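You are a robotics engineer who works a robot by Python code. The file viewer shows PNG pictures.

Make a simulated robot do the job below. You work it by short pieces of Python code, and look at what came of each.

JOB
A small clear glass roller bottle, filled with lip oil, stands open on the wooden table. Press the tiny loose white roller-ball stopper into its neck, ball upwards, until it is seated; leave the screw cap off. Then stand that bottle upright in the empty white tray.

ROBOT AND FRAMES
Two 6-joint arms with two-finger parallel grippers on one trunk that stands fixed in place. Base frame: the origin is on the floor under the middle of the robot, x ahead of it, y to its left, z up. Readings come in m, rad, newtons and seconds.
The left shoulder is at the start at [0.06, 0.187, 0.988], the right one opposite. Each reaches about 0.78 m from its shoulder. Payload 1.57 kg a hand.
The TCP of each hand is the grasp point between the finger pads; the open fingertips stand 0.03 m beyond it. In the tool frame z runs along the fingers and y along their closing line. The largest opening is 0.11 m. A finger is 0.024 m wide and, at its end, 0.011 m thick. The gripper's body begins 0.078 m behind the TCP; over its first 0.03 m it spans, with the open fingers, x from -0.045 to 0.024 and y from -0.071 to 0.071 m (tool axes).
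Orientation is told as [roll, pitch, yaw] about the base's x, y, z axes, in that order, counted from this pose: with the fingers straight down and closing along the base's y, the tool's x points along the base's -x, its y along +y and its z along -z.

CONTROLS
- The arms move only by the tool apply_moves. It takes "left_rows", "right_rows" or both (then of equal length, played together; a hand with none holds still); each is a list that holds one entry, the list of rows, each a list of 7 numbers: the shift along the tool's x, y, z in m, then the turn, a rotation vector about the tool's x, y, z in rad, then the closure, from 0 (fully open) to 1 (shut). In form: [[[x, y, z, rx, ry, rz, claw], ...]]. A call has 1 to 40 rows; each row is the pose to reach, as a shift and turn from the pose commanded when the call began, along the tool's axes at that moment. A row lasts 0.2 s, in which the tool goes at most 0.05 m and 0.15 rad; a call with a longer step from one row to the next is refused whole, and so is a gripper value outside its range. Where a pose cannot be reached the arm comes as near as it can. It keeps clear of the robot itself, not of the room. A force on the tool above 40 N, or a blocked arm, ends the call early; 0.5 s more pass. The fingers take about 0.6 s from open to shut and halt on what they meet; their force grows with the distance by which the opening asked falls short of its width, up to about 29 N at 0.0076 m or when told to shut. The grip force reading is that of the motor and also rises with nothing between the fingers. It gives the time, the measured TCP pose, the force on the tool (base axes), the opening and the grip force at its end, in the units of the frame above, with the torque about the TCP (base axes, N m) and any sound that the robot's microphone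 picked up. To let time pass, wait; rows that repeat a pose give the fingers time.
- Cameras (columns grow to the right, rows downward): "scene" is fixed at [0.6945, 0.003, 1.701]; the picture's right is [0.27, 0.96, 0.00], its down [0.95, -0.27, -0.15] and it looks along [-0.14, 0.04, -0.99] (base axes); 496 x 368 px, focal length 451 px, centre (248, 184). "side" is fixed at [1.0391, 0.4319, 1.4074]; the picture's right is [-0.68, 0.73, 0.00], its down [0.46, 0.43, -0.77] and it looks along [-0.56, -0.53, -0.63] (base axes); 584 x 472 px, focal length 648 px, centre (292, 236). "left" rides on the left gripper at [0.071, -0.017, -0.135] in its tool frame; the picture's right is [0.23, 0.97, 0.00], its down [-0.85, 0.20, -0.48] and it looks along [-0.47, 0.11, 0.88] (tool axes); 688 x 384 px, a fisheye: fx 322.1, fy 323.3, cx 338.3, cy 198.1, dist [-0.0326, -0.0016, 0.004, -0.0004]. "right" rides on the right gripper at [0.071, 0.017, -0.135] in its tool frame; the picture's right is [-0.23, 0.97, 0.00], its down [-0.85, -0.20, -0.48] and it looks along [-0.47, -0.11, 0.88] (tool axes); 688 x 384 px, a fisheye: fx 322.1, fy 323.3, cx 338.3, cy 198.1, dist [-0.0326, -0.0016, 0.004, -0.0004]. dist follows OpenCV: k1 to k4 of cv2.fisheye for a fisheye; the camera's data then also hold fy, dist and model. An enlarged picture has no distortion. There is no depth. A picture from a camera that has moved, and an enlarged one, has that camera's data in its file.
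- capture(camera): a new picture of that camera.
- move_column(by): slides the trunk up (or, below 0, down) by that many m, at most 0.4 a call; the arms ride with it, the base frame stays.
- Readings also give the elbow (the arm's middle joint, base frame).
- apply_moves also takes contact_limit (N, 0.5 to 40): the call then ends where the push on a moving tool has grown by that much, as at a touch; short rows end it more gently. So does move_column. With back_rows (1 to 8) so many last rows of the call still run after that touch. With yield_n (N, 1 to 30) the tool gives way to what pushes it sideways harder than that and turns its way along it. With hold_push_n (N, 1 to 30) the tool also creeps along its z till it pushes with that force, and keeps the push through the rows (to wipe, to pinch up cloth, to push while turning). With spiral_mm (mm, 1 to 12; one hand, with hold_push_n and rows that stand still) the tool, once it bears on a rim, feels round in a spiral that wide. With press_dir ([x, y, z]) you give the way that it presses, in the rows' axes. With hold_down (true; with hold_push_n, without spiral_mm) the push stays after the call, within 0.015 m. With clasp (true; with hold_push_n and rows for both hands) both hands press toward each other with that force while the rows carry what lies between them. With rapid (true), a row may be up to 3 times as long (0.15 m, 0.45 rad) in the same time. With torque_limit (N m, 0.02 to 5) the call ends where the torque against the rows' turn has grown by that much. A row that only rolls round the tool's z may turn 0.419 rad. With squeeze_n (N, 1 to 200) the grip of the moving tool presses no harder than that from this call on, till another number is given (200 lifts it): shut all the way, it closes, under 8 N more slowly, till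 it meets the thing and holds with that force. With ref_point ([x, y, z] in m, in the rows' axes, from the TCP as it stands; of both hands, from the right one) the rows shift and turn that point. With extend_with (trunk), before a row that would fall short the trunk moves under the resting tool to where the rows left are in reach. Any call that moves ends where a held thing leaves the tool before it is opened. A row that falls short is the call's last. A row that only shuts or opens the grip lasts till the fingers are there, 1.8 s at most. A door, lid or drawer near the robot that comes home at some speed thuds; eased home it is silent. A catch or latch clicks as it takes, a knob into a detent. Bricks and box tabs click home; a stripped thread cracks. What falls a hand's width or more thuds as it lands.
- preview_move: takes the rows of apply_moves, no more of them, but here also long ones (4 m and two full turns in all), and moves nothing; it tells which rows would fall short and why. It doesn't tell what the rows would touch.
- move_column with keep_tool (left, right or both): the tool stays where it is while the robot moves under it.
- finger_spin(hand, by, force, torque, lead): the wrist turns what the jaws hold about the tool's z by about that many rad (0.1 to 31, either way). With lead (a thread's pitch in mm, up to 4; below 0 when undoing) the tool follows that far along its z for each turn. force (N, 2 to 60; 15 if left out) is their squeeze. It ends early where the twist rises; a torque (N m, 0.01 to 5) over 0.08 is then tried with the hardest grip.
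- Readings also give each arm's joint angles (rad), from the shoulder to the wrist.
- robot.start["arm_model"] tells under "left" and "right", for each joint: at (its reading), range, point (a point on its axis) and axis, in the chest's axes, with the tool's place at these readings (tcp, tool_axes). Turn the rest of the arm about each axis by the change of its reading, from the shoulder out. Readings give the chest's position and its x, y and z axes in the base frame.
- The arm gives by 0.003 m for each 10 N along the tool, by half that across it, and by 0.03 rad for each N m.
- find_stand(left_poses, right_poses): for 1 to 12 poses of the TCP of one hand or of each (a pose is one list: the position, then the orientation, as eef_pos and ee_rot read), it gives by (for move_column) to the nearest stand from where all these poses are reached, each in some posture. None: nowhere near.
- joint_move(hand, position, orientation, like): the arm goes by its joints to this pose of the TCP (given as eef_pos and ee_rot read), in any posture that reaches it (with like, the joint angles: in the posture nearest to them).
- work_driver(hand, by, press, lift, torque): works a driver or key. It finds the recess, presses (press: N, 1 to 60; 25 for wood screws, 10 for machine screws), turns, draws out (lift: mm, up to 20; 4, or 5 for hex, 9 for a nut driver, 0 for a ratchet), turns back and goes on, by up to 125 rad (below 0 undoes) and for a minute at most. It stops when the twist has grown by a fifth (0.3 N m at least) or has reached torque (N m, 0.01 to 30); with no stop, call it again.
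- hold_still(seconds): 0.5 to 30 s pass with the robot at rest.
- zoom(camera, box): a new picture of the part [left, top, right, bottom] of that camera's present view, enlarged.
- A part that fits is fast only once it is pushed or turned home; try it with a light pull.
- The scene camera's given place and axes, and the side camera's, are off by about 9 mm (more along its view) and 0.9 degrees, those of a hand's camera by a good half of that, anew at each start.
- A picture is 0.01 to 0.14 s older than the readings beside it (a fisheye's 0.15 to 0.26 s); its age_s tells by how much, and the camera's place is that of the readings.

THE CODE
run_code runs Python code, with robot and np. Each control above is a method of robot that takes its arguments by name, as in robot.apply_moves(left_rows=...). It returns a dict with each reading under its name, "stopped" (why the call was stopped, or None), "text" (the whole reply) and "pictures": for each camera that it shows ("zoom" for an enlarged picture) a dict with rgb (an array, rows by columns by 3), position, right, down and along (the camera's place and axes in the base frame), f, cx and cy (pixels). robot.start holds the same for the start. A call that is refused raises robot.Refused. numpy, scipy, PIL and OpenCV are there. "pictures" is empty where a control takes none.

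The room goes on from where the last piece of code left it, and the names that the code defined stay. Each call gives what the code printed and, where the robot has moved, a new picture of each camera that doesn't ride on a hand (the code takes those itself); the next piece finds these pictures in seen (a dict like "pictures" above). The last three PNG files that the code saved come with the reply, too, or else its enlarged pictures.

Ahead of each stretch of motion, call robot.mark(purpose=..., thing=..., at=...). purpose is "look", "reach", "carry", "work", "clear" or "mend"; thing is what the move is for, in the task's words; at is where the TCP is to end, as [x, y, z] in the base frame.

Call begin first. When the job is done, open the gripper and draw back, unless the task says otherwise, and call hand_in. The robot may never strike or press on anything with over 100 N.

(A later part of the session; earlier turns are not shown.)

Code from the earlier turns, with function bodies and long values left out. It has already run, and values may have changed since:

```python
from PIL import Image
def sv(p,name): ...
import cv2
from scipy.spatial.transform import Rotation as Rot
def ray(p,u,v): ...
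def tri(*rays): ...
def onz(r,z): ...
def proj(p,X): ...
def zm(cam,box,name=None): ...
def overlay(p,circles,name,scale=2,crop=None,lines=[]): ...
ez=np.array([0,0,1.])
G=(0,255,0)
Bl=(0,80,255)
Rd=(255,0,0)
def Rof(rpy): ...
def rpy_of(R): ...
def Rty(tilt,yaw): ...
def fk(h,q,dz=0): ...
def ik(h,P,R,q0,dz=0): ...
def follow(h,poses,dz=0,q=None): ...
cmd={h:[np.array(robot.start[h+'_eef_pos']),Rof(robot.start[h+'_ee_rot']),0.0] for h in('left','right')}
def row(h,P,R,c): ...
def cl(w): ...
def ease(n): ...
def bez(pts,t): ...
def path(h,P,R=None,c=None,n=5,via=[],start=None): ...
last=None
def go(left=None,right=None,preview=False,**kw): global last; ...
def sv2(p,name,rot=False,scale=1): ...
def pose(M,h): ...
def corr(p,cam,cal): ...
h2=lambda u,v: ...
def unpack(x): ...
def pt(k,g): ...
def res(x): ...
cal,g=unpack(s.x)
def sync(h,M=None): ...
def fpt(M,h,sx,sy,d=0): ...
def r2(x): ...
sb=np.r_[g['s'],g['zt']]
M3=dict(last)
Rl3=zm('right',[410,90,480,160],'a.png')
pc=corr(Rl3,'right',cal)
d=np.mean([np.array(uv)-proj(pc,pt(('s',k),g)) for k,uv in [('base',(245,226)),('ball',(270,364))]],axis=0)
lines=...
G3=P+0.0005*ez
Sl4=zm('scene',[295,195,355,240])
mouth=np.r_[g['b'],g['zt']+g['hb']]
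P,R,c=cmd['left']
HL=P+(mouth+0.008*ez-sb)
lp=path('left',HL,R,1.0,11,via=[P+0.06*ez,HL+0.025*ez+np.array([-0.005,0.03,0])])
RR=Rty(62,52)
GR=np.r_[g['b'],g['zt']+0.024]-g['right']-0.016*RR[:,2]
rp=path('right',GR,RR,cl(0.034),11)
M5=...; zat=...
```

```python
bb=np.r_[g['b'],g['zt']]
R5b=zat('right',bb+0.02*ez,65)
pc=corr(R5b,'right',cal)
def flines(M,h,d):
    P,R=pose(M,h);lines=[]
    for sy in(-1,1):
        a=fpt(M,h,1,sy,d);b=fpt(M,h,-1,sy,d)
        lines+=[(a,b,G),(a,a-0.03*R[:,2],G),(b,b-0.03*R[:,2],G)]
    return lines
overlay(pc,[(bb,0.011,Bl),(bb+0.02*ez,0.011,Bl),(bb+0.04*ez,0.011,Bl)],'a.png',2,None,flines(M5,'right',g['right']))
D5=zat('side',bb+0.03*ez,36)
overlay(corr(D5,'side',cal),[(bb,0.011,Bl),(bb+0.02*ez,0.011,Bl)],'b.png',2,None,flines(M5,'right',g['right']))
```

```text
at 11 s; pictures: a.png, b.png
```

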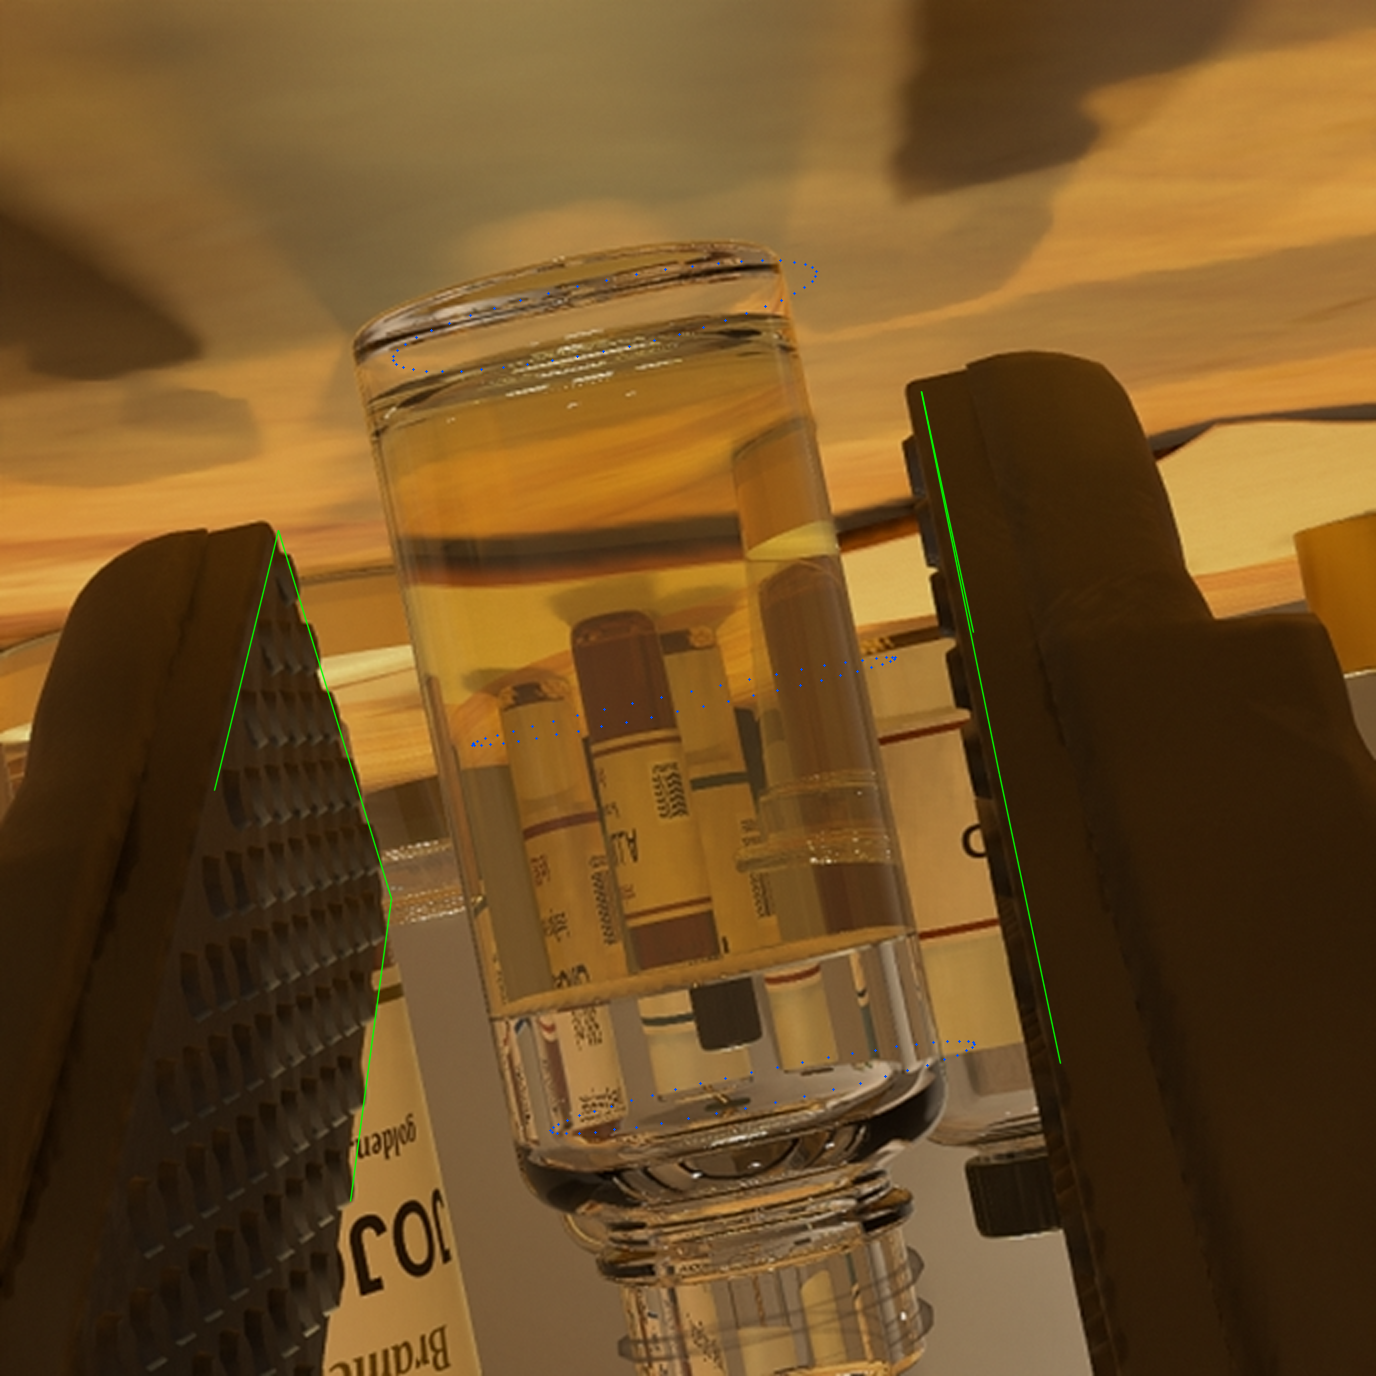

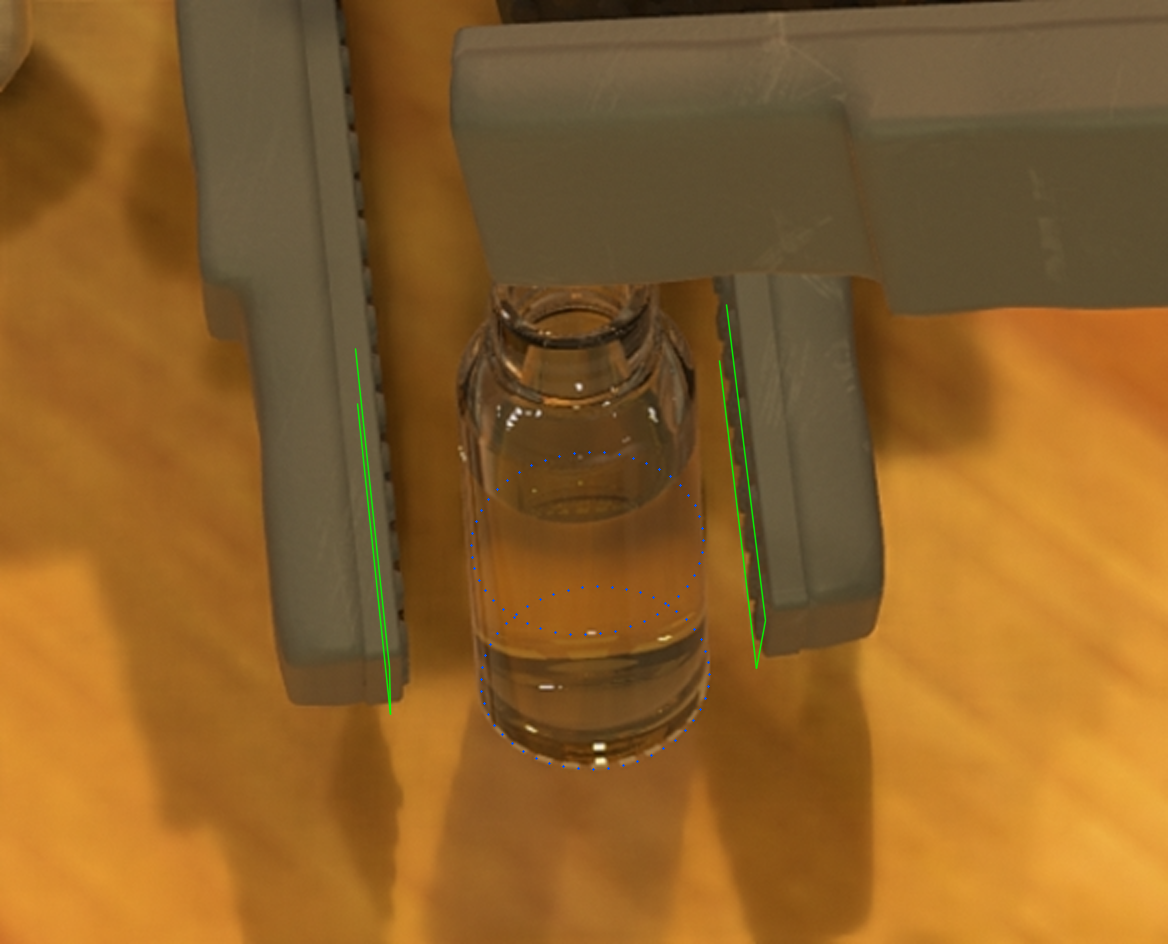

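```python
P,R,c=cmd['right']
G4=P+0.0013*R[:,1]
robot.mark(purpose='reach',thing='roller bottle',at=[float(x) for x in G4])
r=go(right=[[G4,R,cl(0.030)],[G4,R,cl(0.026)],[G4,R,1.0]],squeeze_n=12)
M6=dict(last)
L6=zat('left',mouth+0.004*ez,45,'a.png',2);R6=zat('right',mouth,55,'b.png',2);D6=zat('side',bb+0.03*ez,36,'c.png')
```

```text
time_s: 12.2
left_eef_pos: [0.6774, 0.0581, 0.8403]
left_ee_rot: [-0.014, -1.433, -0.861]
left_wrist_force: [-0.7, 0.2, -0.2]
left_mean force: [0.15, 0.06, -0.18]
left_ft_torque: [-0.02, -0.01, 0.0]
left_width: 0.0121
left_grip_force: 14.2
left_joint angles: [0.119, 1.234, 0.0, 1.229, 1.955, 1.11, -2.513]
left_elbow: [0.3363, 0.2256, 1.0504]
right_eef_pos: [0.6831, 0.029, 0.7815]
right_ee_rot: [-0.006, -1.082, 0.918]
right_wrist_force: [-0.4, 0.0, -0.1]
right_mean force: [0.12, -0.17, -0.2]
right_ft_torque: [0.0, 0.01, 0.0]
right_width: 0.0219
right_grip_force: 10.1
right_joint angles: [-0.096, 1.269, 0.0, 1.031, 1.656, 0.7, -2.149]
right_elbow: [0.3402, -0.159, 1.0417]
right joints allow a turn about the tool's z of: [5.061, -0.873]
trunk travel left (down, up): [-0.516, 0.474]
chest position: [0.0018, -0.0, 0.9874]
chest axes: [[1.0, 0.0, -0.0026], [0.0, 1.0, -0.0003], [0.0026, 0.0003, 1.0]]
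at 12 s; pictures: scene, side, a.png, b.png, c.png
```

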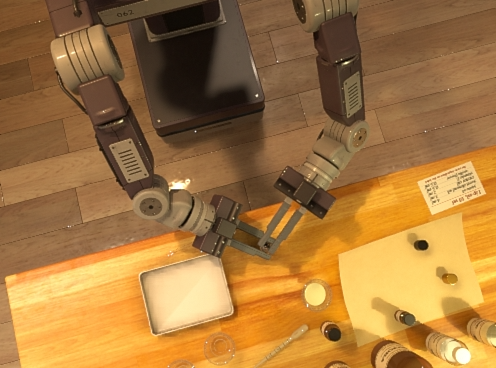

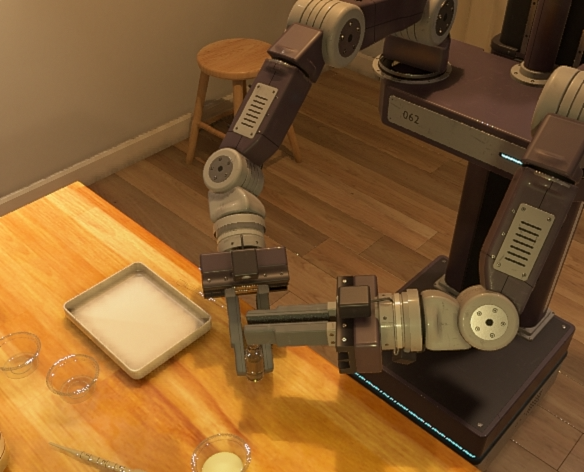

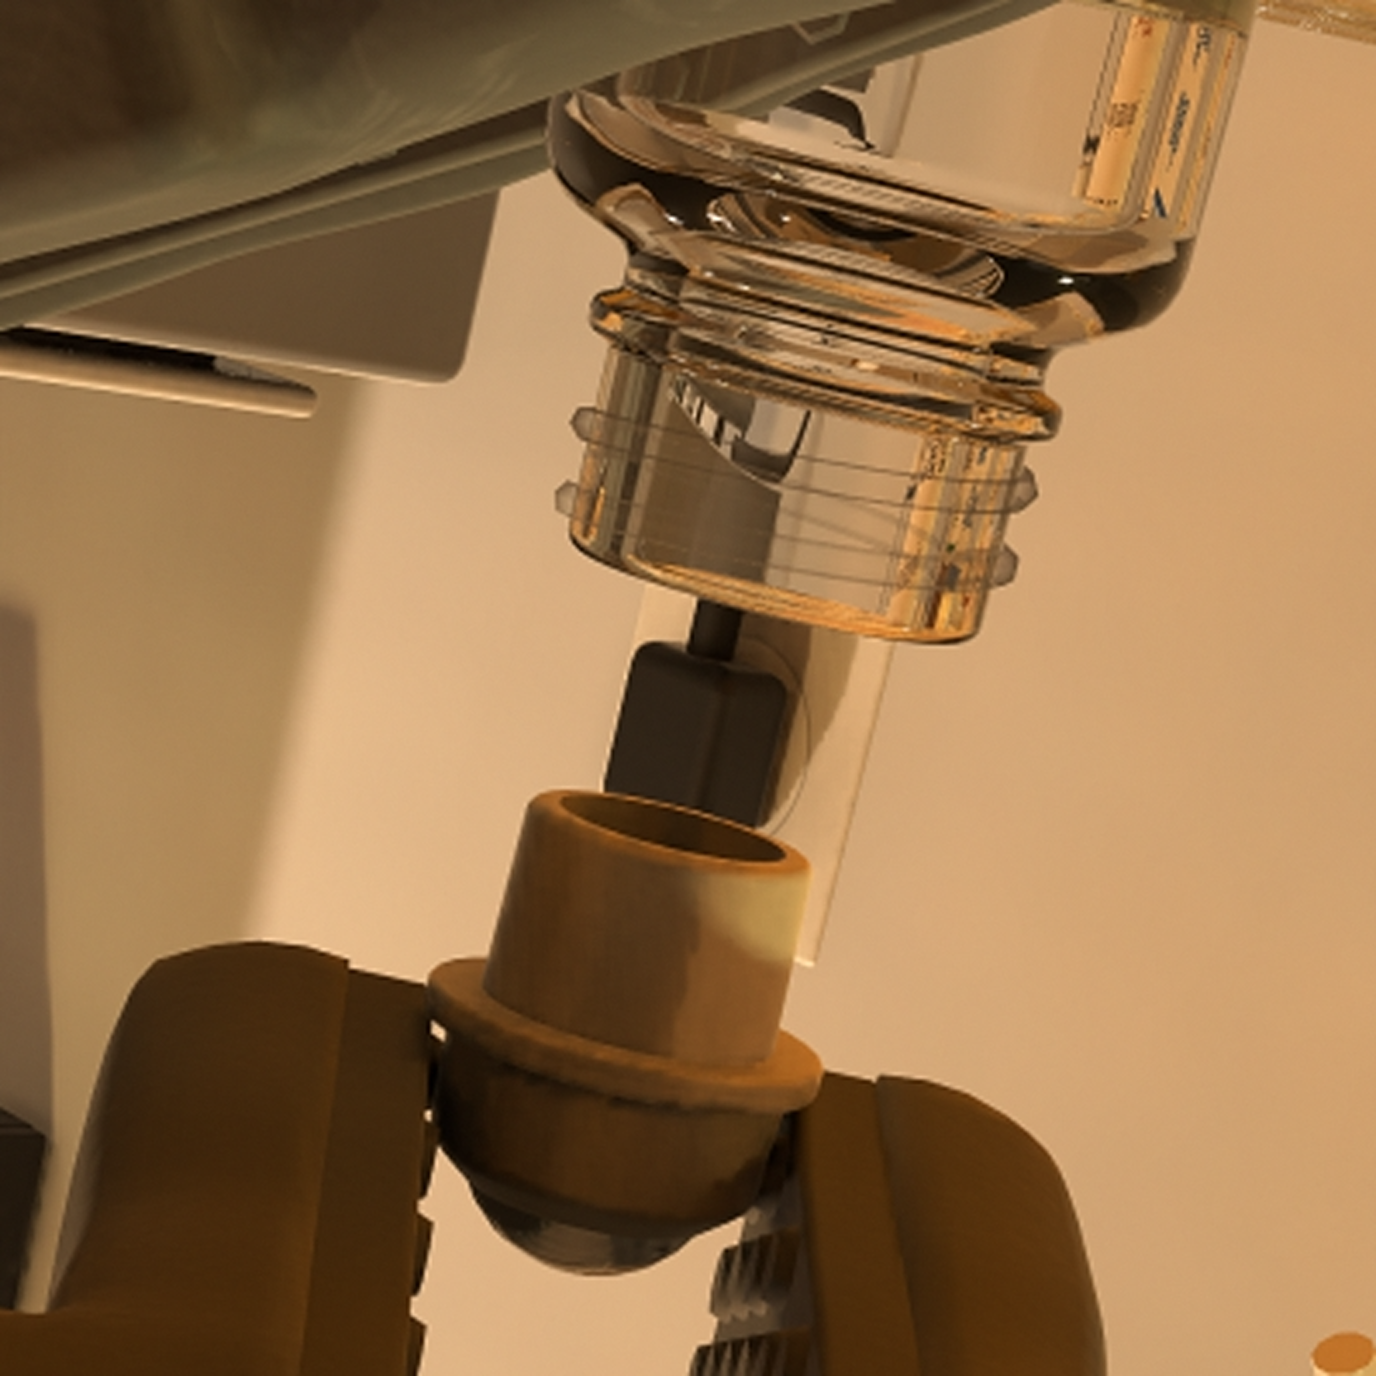

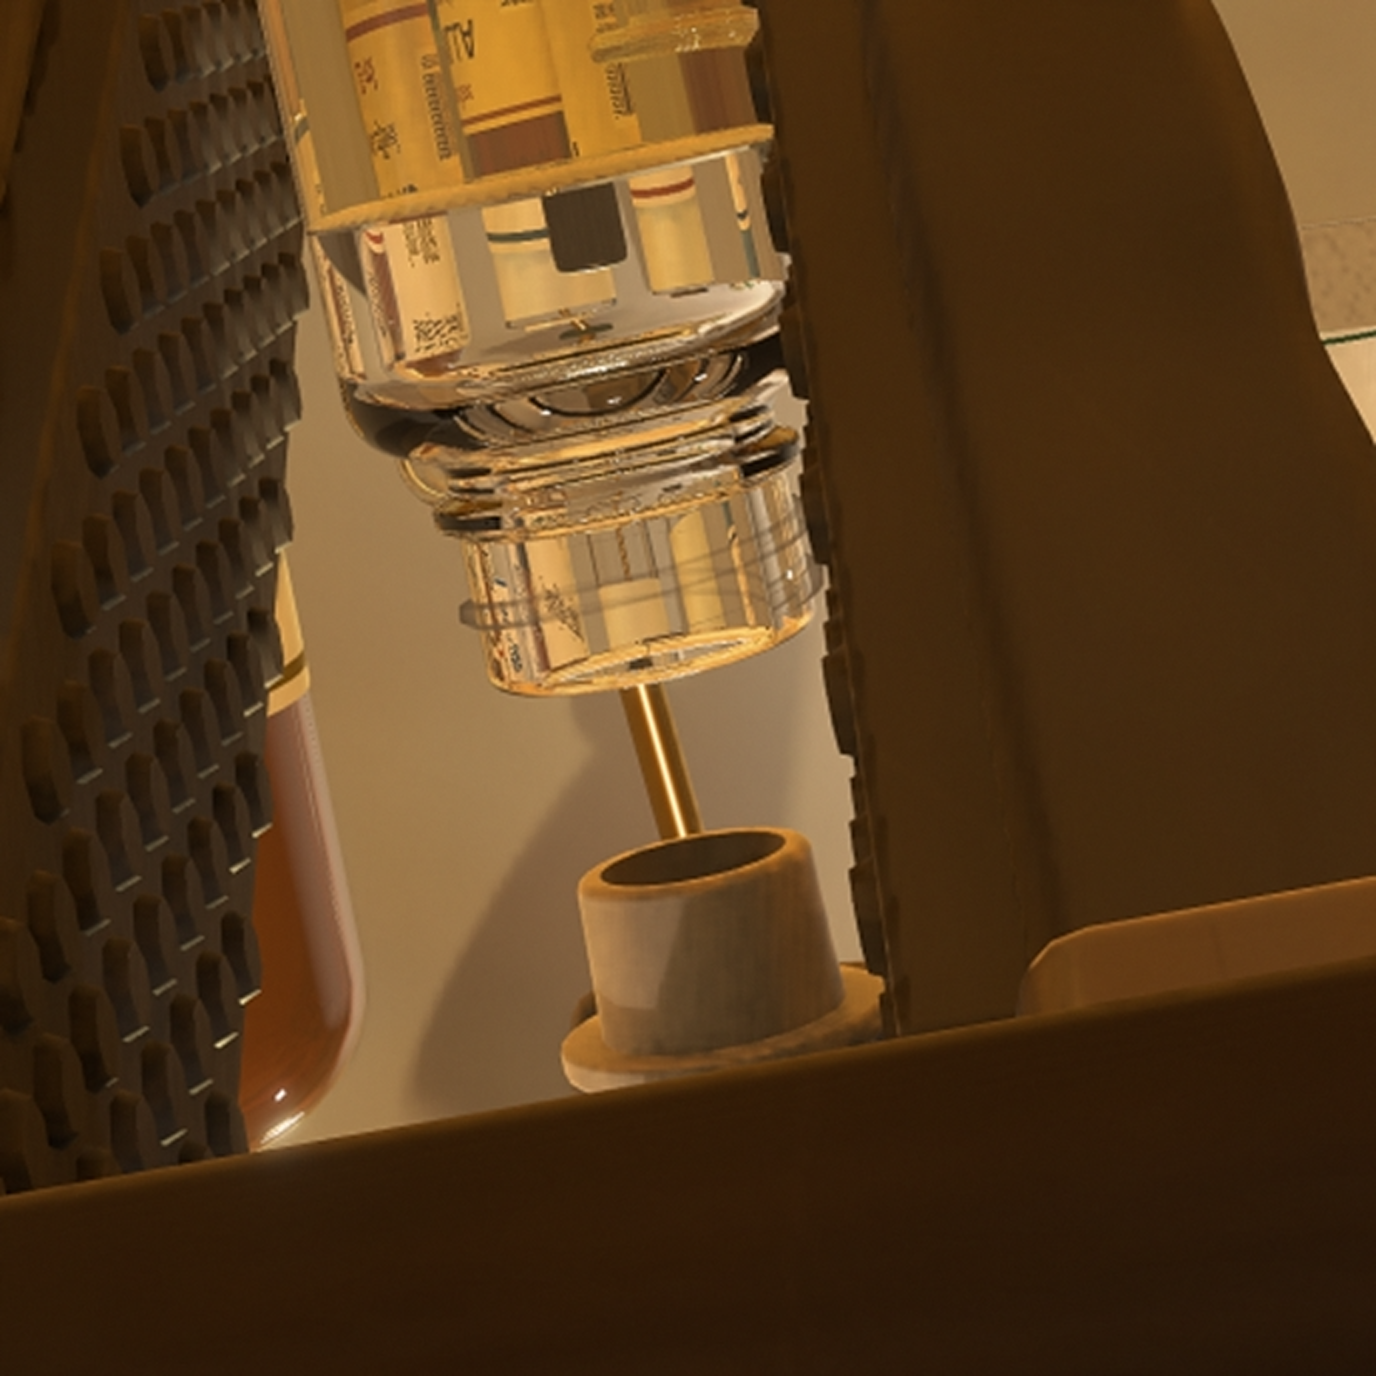

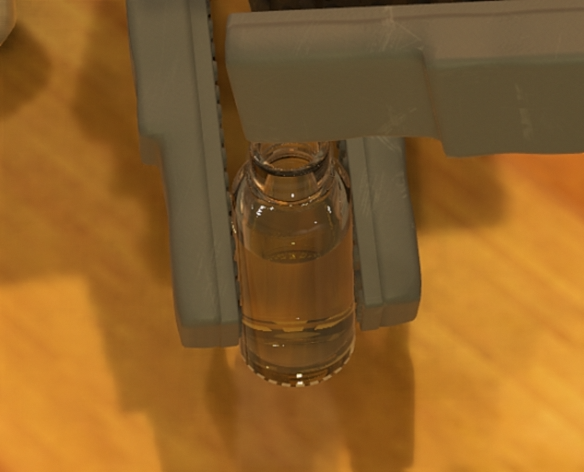

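```python
def t2(Lp,Rp,ul,ur):
    return tri(ray(corr(Lp,'left',cal),*h2(*ul)),ray(corr(Rp,'right',cal),*h2(*ur)))
m_,e1=t2(L6,R6,(774.5,583),(653,648));p_,e2=t2(L6,R6,(672.5,828),(692.5,859));f_,e3=t2(L6,R6,(624.5,1040),(724,1017))
b_,e4=t2(L6,R6,(827,366),(617,474))
print(m_,p_,f_,b_,e1,e2,e3,e4)
print('plug-mouth',p_-m_,'stopper axis',(f_-p_)/np.linalg.norm(f_-p_),'neck axis',(m_-b_)/np.linalg.norm(m_-b_))
```

```text
[0.6942 0.042  0.8067] [0.6932 0.0408 0.816 ] [0.6933 0.041  0.8236] [0.6943 0.042  0.7988] [np.float64(0.0005217198581572755), np.float64(0.0005217198581576059)] [np.float64(0.0003703949346440841), np.float64(0.00037039493464402067)] [np.float64(0.00012153578540343532), np.float64(0.00012153578540353186)] [np.float64(0.0004705177585951985), np.float64(0.0004705177585952484)]
plug-mouth [-0.001  -0.0012  0.0093] stopper axis [0.0087 0.0234 0.9997] neck axis [-0.0067 -0.0043  1.    ]
at 12 s; pictures: none, as the robot has not moved
```

```python
P,R,c=cmd['left']
tipT=np.array([0.021,0,0.0255])
dR=Rot.from_rotvec(np.cross(ez+0.016*np.array([0.766,0.643,0]),ez)).as_matrix()
R2=dR@R
P2=P+R@tipT+np.array([0.001,0.0012,-0.0075])-R2@tipT
robot.mark(purpose='carry',thing='roller-ball stopper into the bottle neck',at=[float(x) for x in P2])
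go(path('left',P2,R2,1.0,4))
M7=dict(last)
L7=zat('left',mouth+0.002*ez,40,'a.png',2);R7=zat('right',mouth,45,'b.png',2)
```

```text
time_s: 13.3
left_eef_pos: [0.6789, 0.0579, 0.8306]
left_ee_rot: [0.095, -1.432, -0.969]
left_wrist_force: [0.4, 0.4, 0.4]
left_ft_torque: [0.02, 0.01, 0.02]
left_width: 0.0121
left_grip_force: 14.2
left_joint angles: [0.119, 1.264, 0.0, 1.208, 1.96, 1.11, -2.538]
left_elbow: [0.3405, 0.2209, 1.0431]
right_eef_pos: [0.6831, 0.0289, 0.7815]
right_ee_rot: [-0.006, -1.082, 0.918]
right_wrist_force: [0.1, -0.1, -0.3]
right_ft_torque: [0.02, 0.02, 0.0]
right_width: 0.0219
right_grip_force: 10.0
right_joint angles: [-0.096, 1.269, 0.0, 1.031, 1.655, 0.7, -2.147]
right_elbow: [0.3402, -0.159, 1.0417]
left joints allow a turn about the tool's z of: [0.349, -5.411]
trunk travel left (down, up): [-0.516, 0.474]
chest position: [0.0019, -0.0, 0.9874]
chest axes: [[1.0, 0.0, -0.0026], [0.0, 1.0, -0.0003], [0.0026, 0.0003, 1.0]]
at 13 s; pictures: scene, side, a.png, b.png
```

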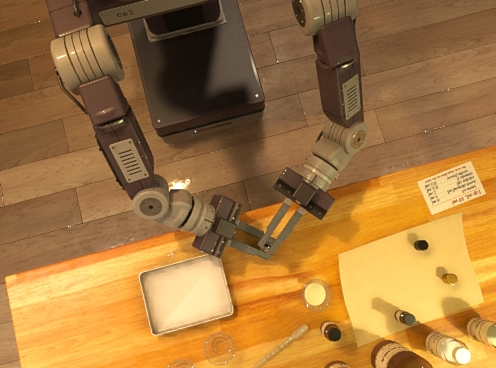

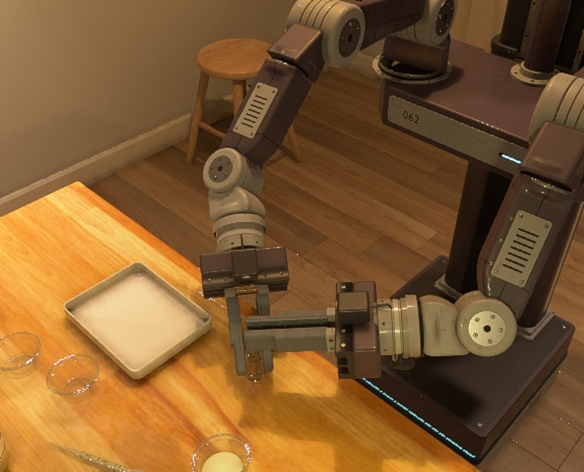

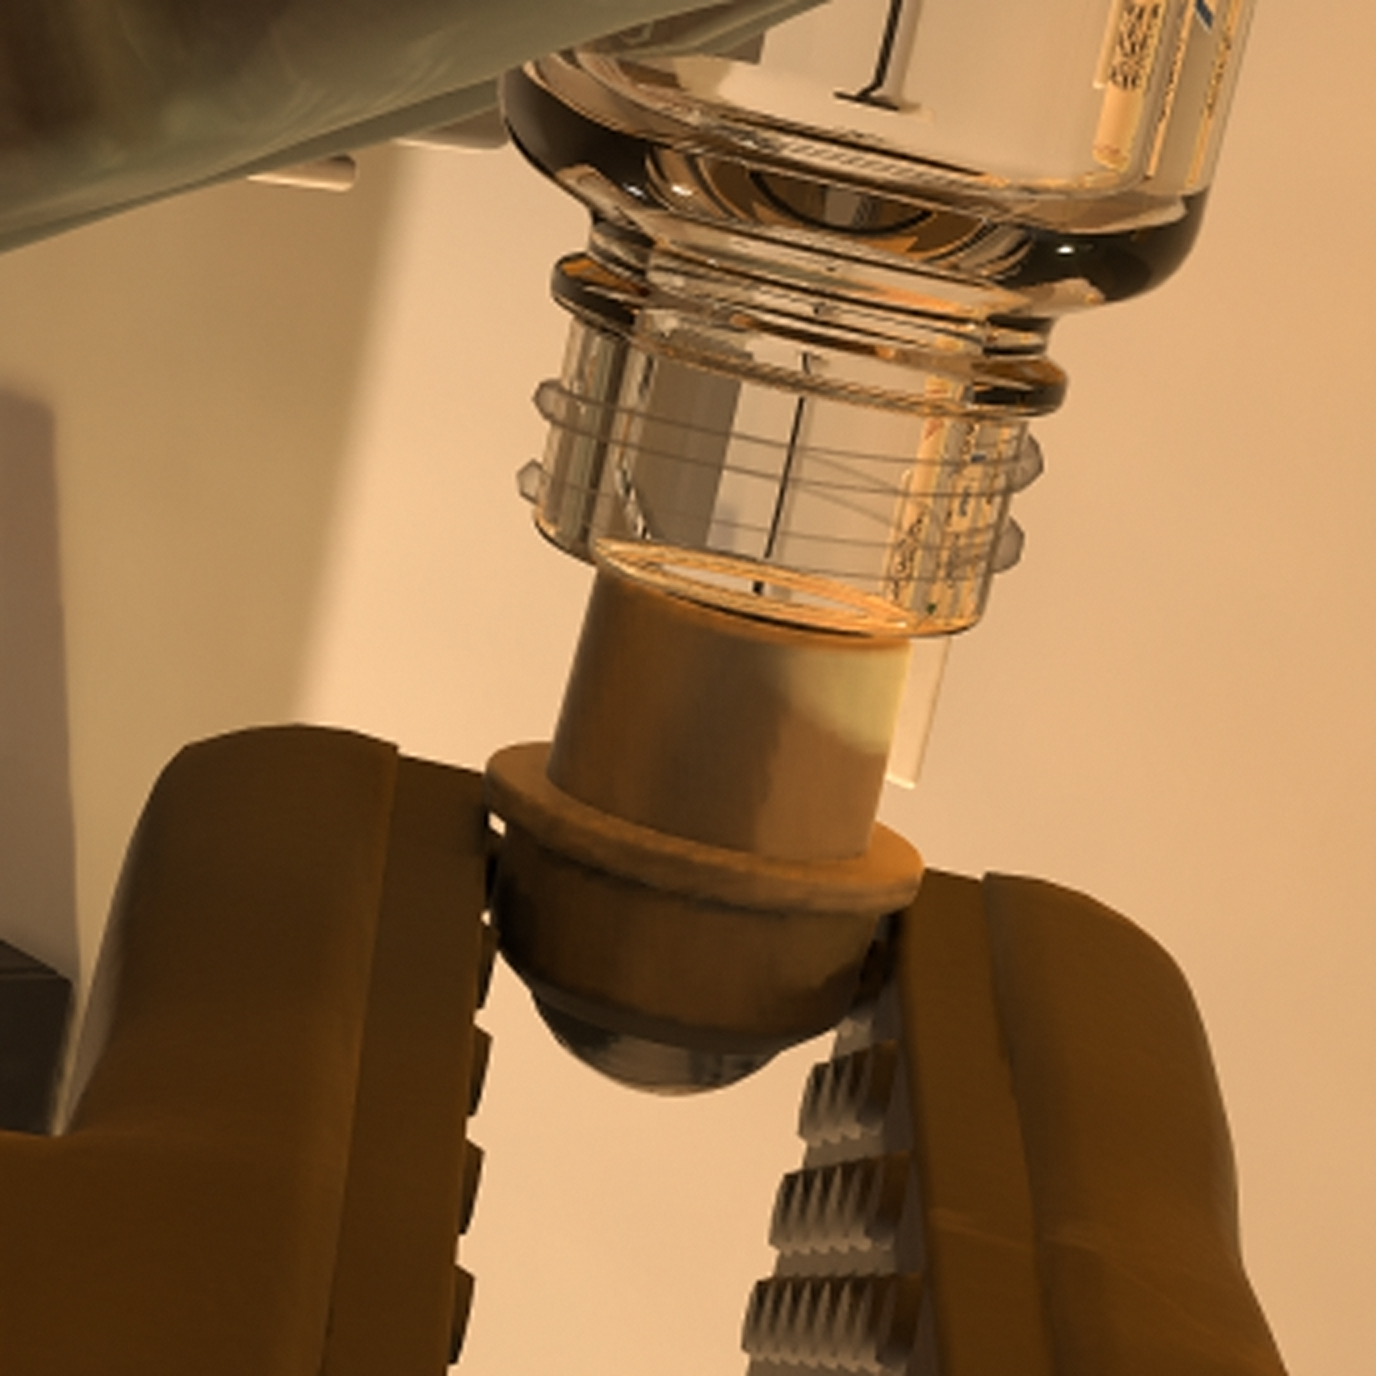

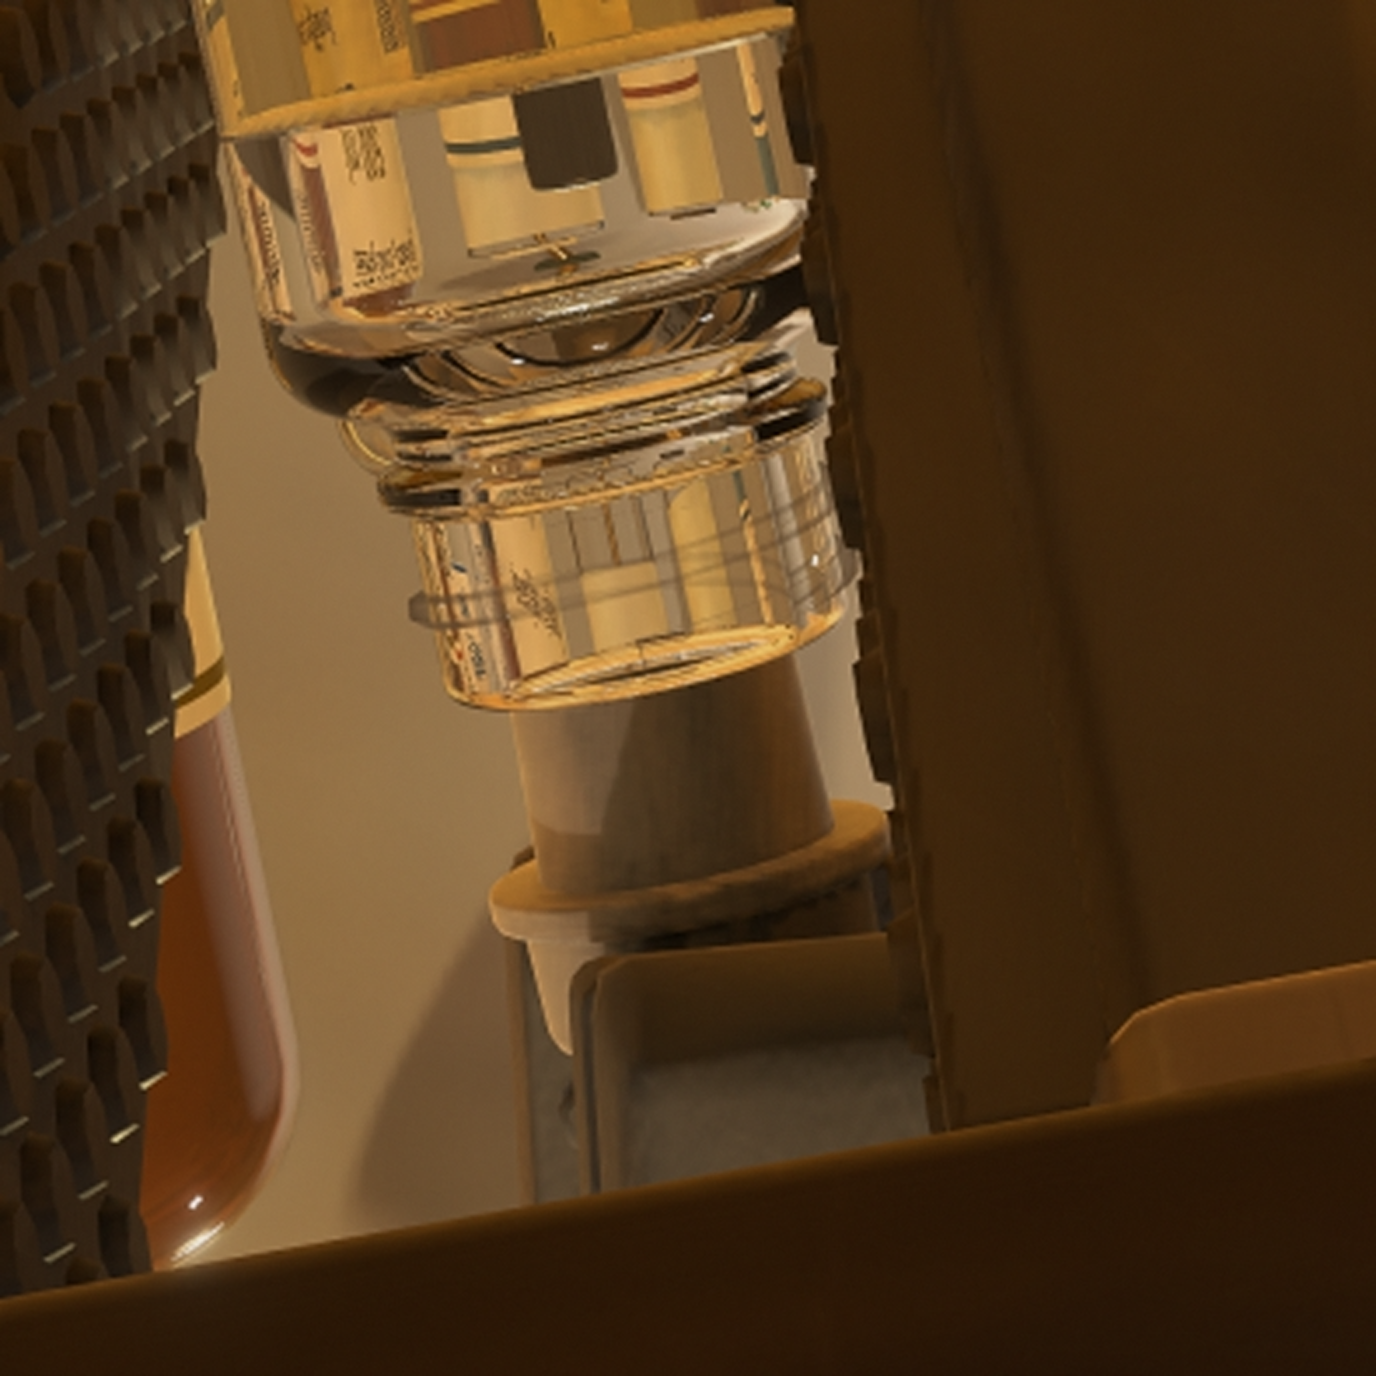

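```python
P,R,c=cmd['left'];Pin=P.copy();Rin=R.copy()
robot.mark(purpose='work',thing='roller-ball stopper pressed into the bottle neck',at=[float(x) for x in P-0.0075*ez])
go([[P-0.0008*i*ez,R,1.0] for i in range(1,11)],contact_limit=8)
M8=dict(last)
L8=zat('left',mouth+0.002*ez,40,'a.png',1.5);R8=zat('right',mouth,45,'b.png',1.5)
```

```text
time_s: 15.6
left_eef_pos: [0.6791, 0.0587, 0.8259]
left_ee_rot: [0.143, -1.433, -1.018]
left_wrist_force: [-0.3, -0.8, 4.0]
left_ft_torque: [-0.11, -0.05, -0.02]
left_width: 0.0121
left_grip_force: 14.1
left_joint angles: [0.12, 1.285, 0.0, 1.189, 1.96, 1.114, -2.545]
left_elbow: [0.3414, 0.2209, 1.0356]
right_eef_pos: [0.6831, 0.029, 0.7814]
right_ee_rot: [-0.007, -1.08, 0.916]
right_wrist_force: [1.9, 0.4, 0.2]
right_ft_torque: [-0.01, -0.03, 0.0]
right_width: 0.0219
right_grip_force: 10.0
right_joint angles: [-0.096, 1.271, 0.0, 1.03, 1.655, 0.7, -2.145]
right_elbow: [0.3408, -0.1609, 1.0399]
left joints allow a turn about the tool's z of: [0.349, -5.411]
trunk travel left (down, up): [-0.516, 0.474]
chest position: [0.0015, -0.0001, 0.9874]
chest axes: [[1.0, 0.0, -0.0022], [0.0, 1.0, -0.0002], [0.0022, 0.0002, 1.0]]
at 16 s; pictures: scene, side, a.png, b.png
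```

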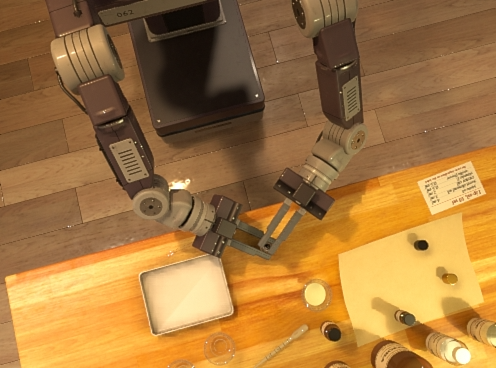

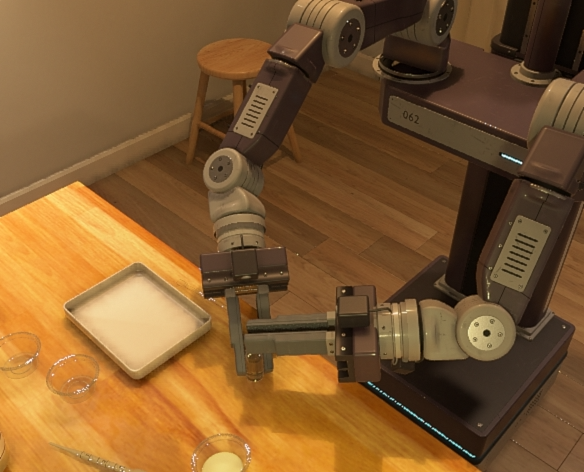

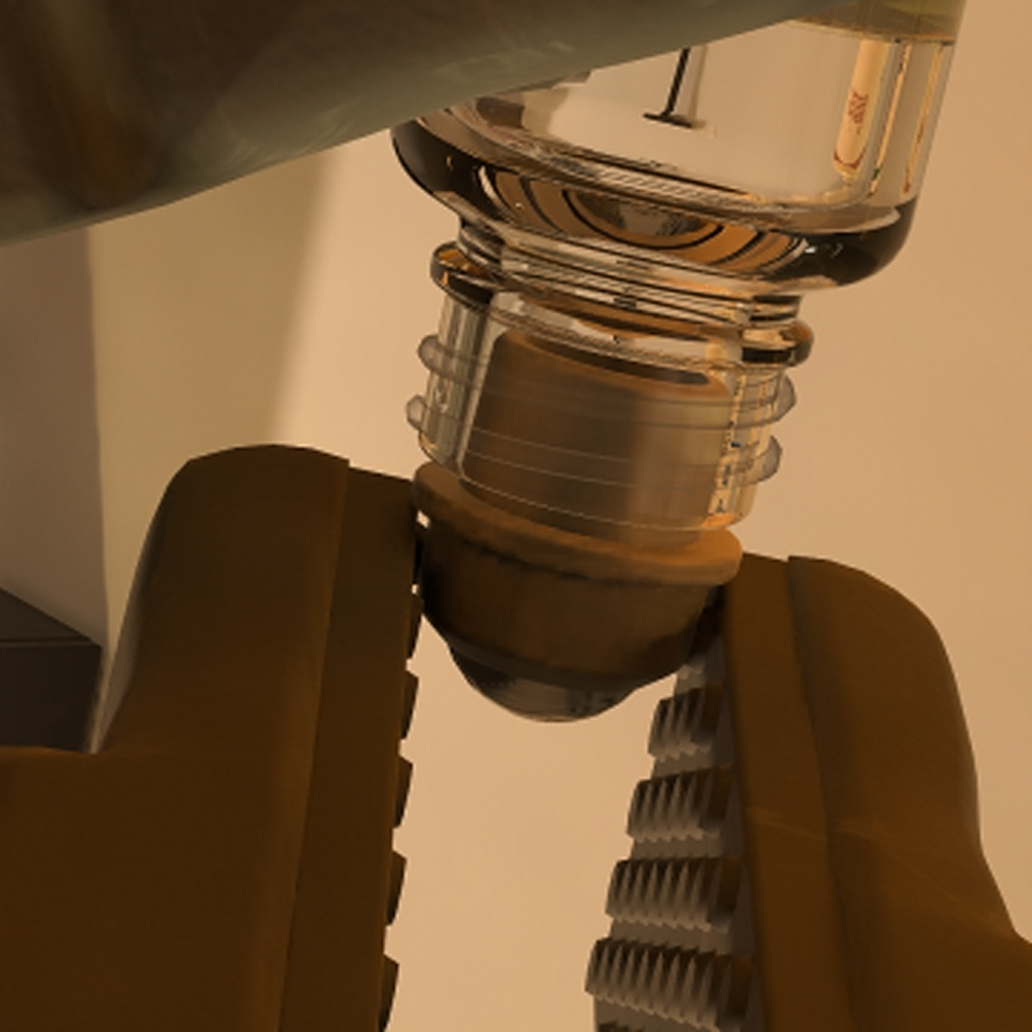

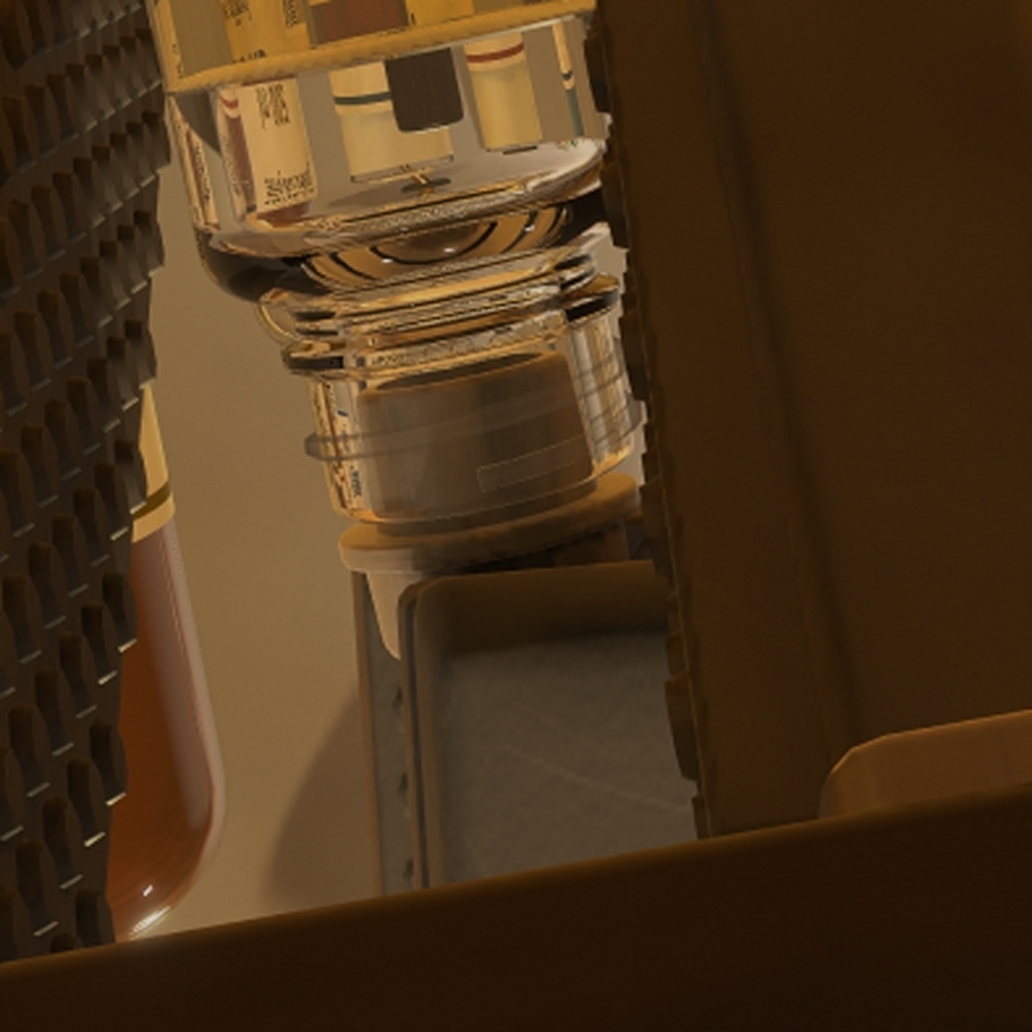

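```python
P,R,c=cmd['left']
go([[P-0.0007*i*ez,R,1.0] for i in range(1,7)],contact_limit=14)
M9=dict(last)
L9=zat('left',mouth+0.002*ez,40,'a.png',1.5);R9=zat('right',mouth,45,'b.png',1.5)
```

```text
time_s: 17.2
left_eef_pos: [0.6791, 0.0584, 0.8254]
left_ee_rot: [0.18, -1.44, -1.054]
left_wrist_force: [-1.6, 0.5, 12.8]
left_ft_torque: [-0.22, -0.21, -0.01]
left_width: 0.0121
left_grip_force: 14.2
left_joint angles: [0.12, 1.297, 0.0, 1.176, 1.967, 1.121, -2.552]
left_elbow: [0.344, 0.2195, 1.0367]
right_eef_pos: [0.683, 0.0289, 0.7813]
right_ee_rot: [-0.004, -1.079, 0.911]
right_wrist_force: [2.3, -0.5, 0.0]
right_ft_torque: [0.05, 0.01, -0.05]
right_width: 0.0219
right_grip_force: 10.4
right_joint angles: [-0.096, 1.274, 0.0, 1.023, 1.651, 0.698, -2.138]
right_elbow: [0.3424, -0.1567, 1.04]
left joints allow a turn about the tool's z of: [0.349, -5.411]
trunk travel left (down, up): [-0.516, 0.474]
chest position: [0.0012, -0.0014, 0.9862]
chest axes: [[1.0, 0.0, -0.0012], [0.0, 1.0, -0.0003], [0.0012, 0.0003, 1.0]]
at 17 s; pictures: scene, side, a.png, b.png
```

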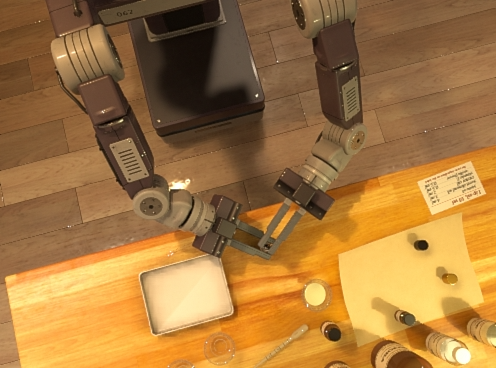

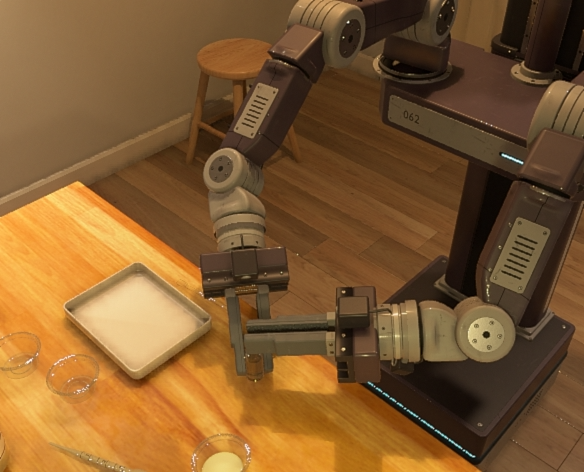

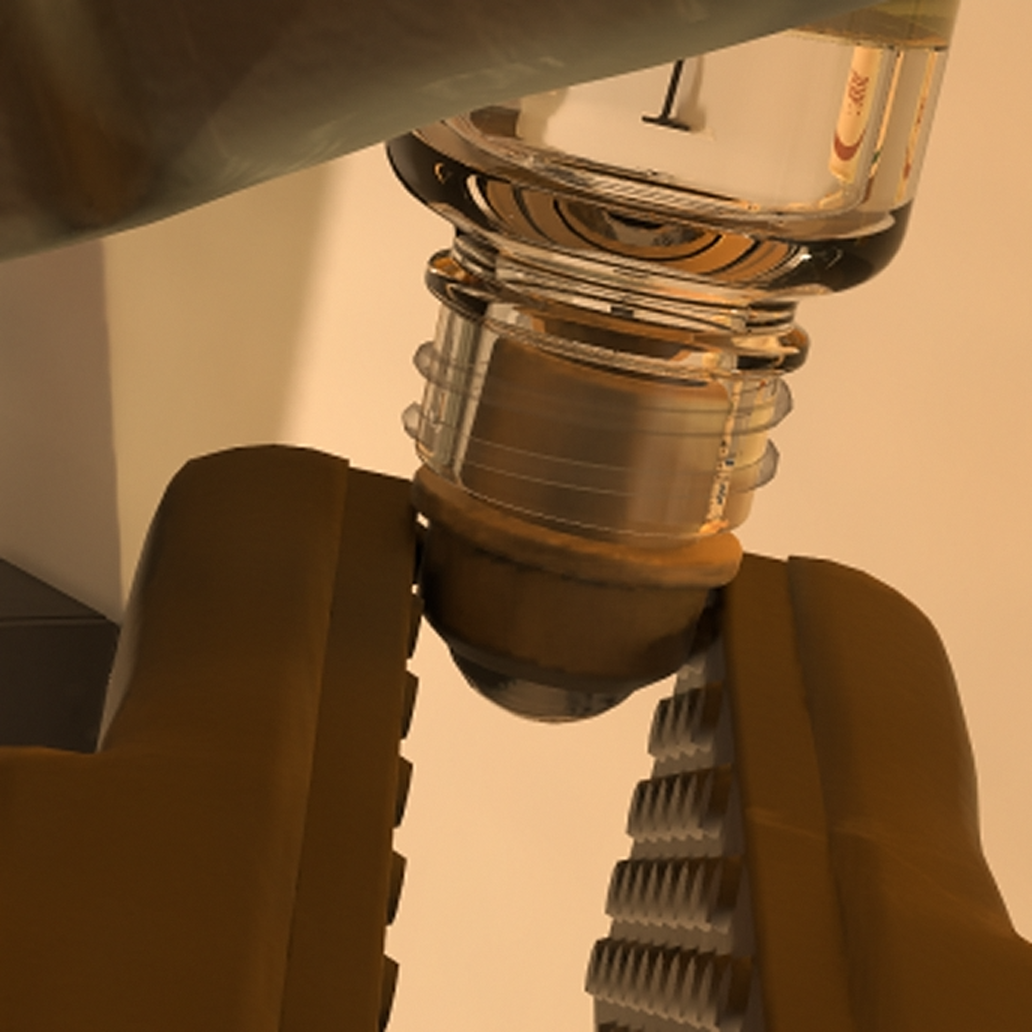

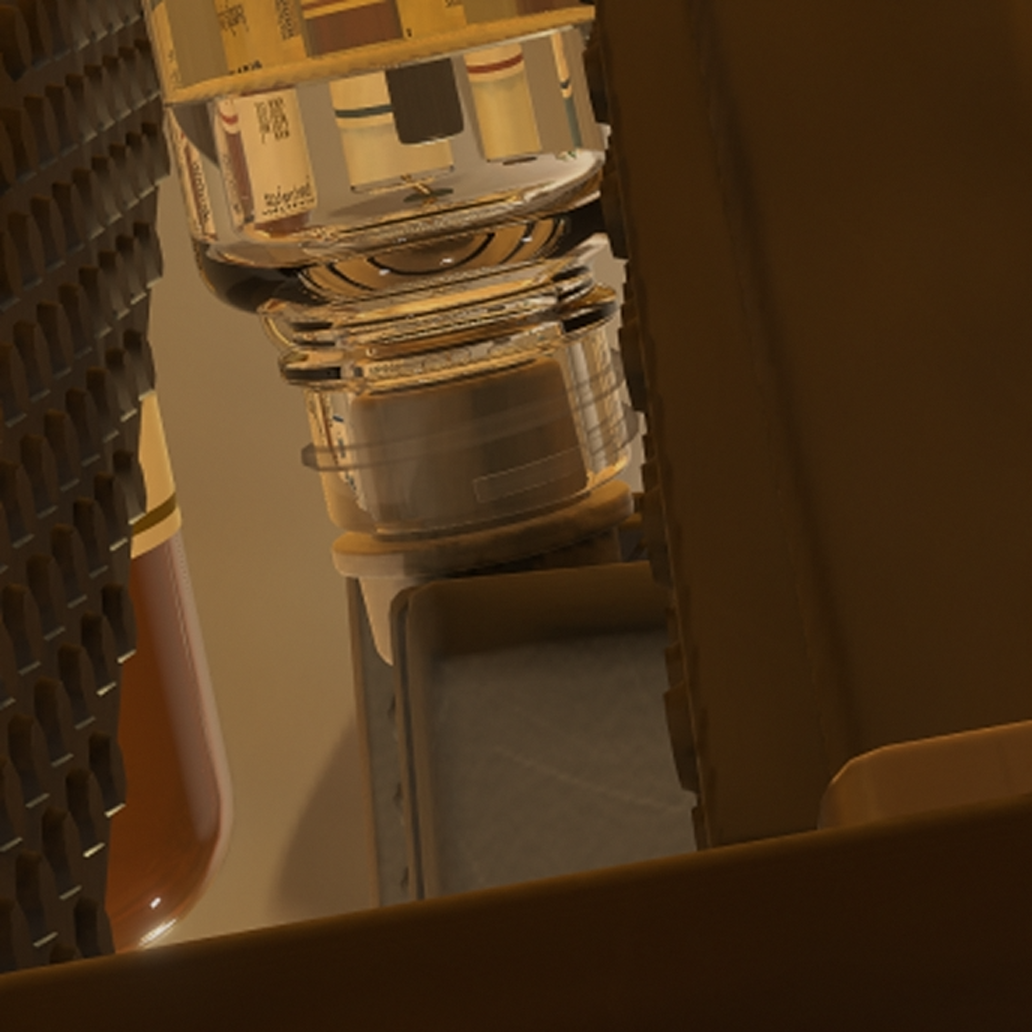

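```python
def up(p,name,ang,c,half=170,scale=3,gain=1.6):
    M=cv2.getRotationMatrix2D(c,ang,scale);M[:,2]+=np.array([half*scale,half*scale])-np.array(c)
    im=cv2.warpAffine(p['rgb'],M,(2*half*scale,2*half*scale),flags=cv2.INTER_CUBIC)
    Image.fromarray((255*(im/255.)**(1/gain)).astype(np.uint8)).save(name)
up(L9,'a.png',193,(390,335));up(R9,'b.png',169,(320,340));up(L7,'c.png',193,(365,350))
```

```text
at 17 s; pictures: a.png, b.png, c.png
```

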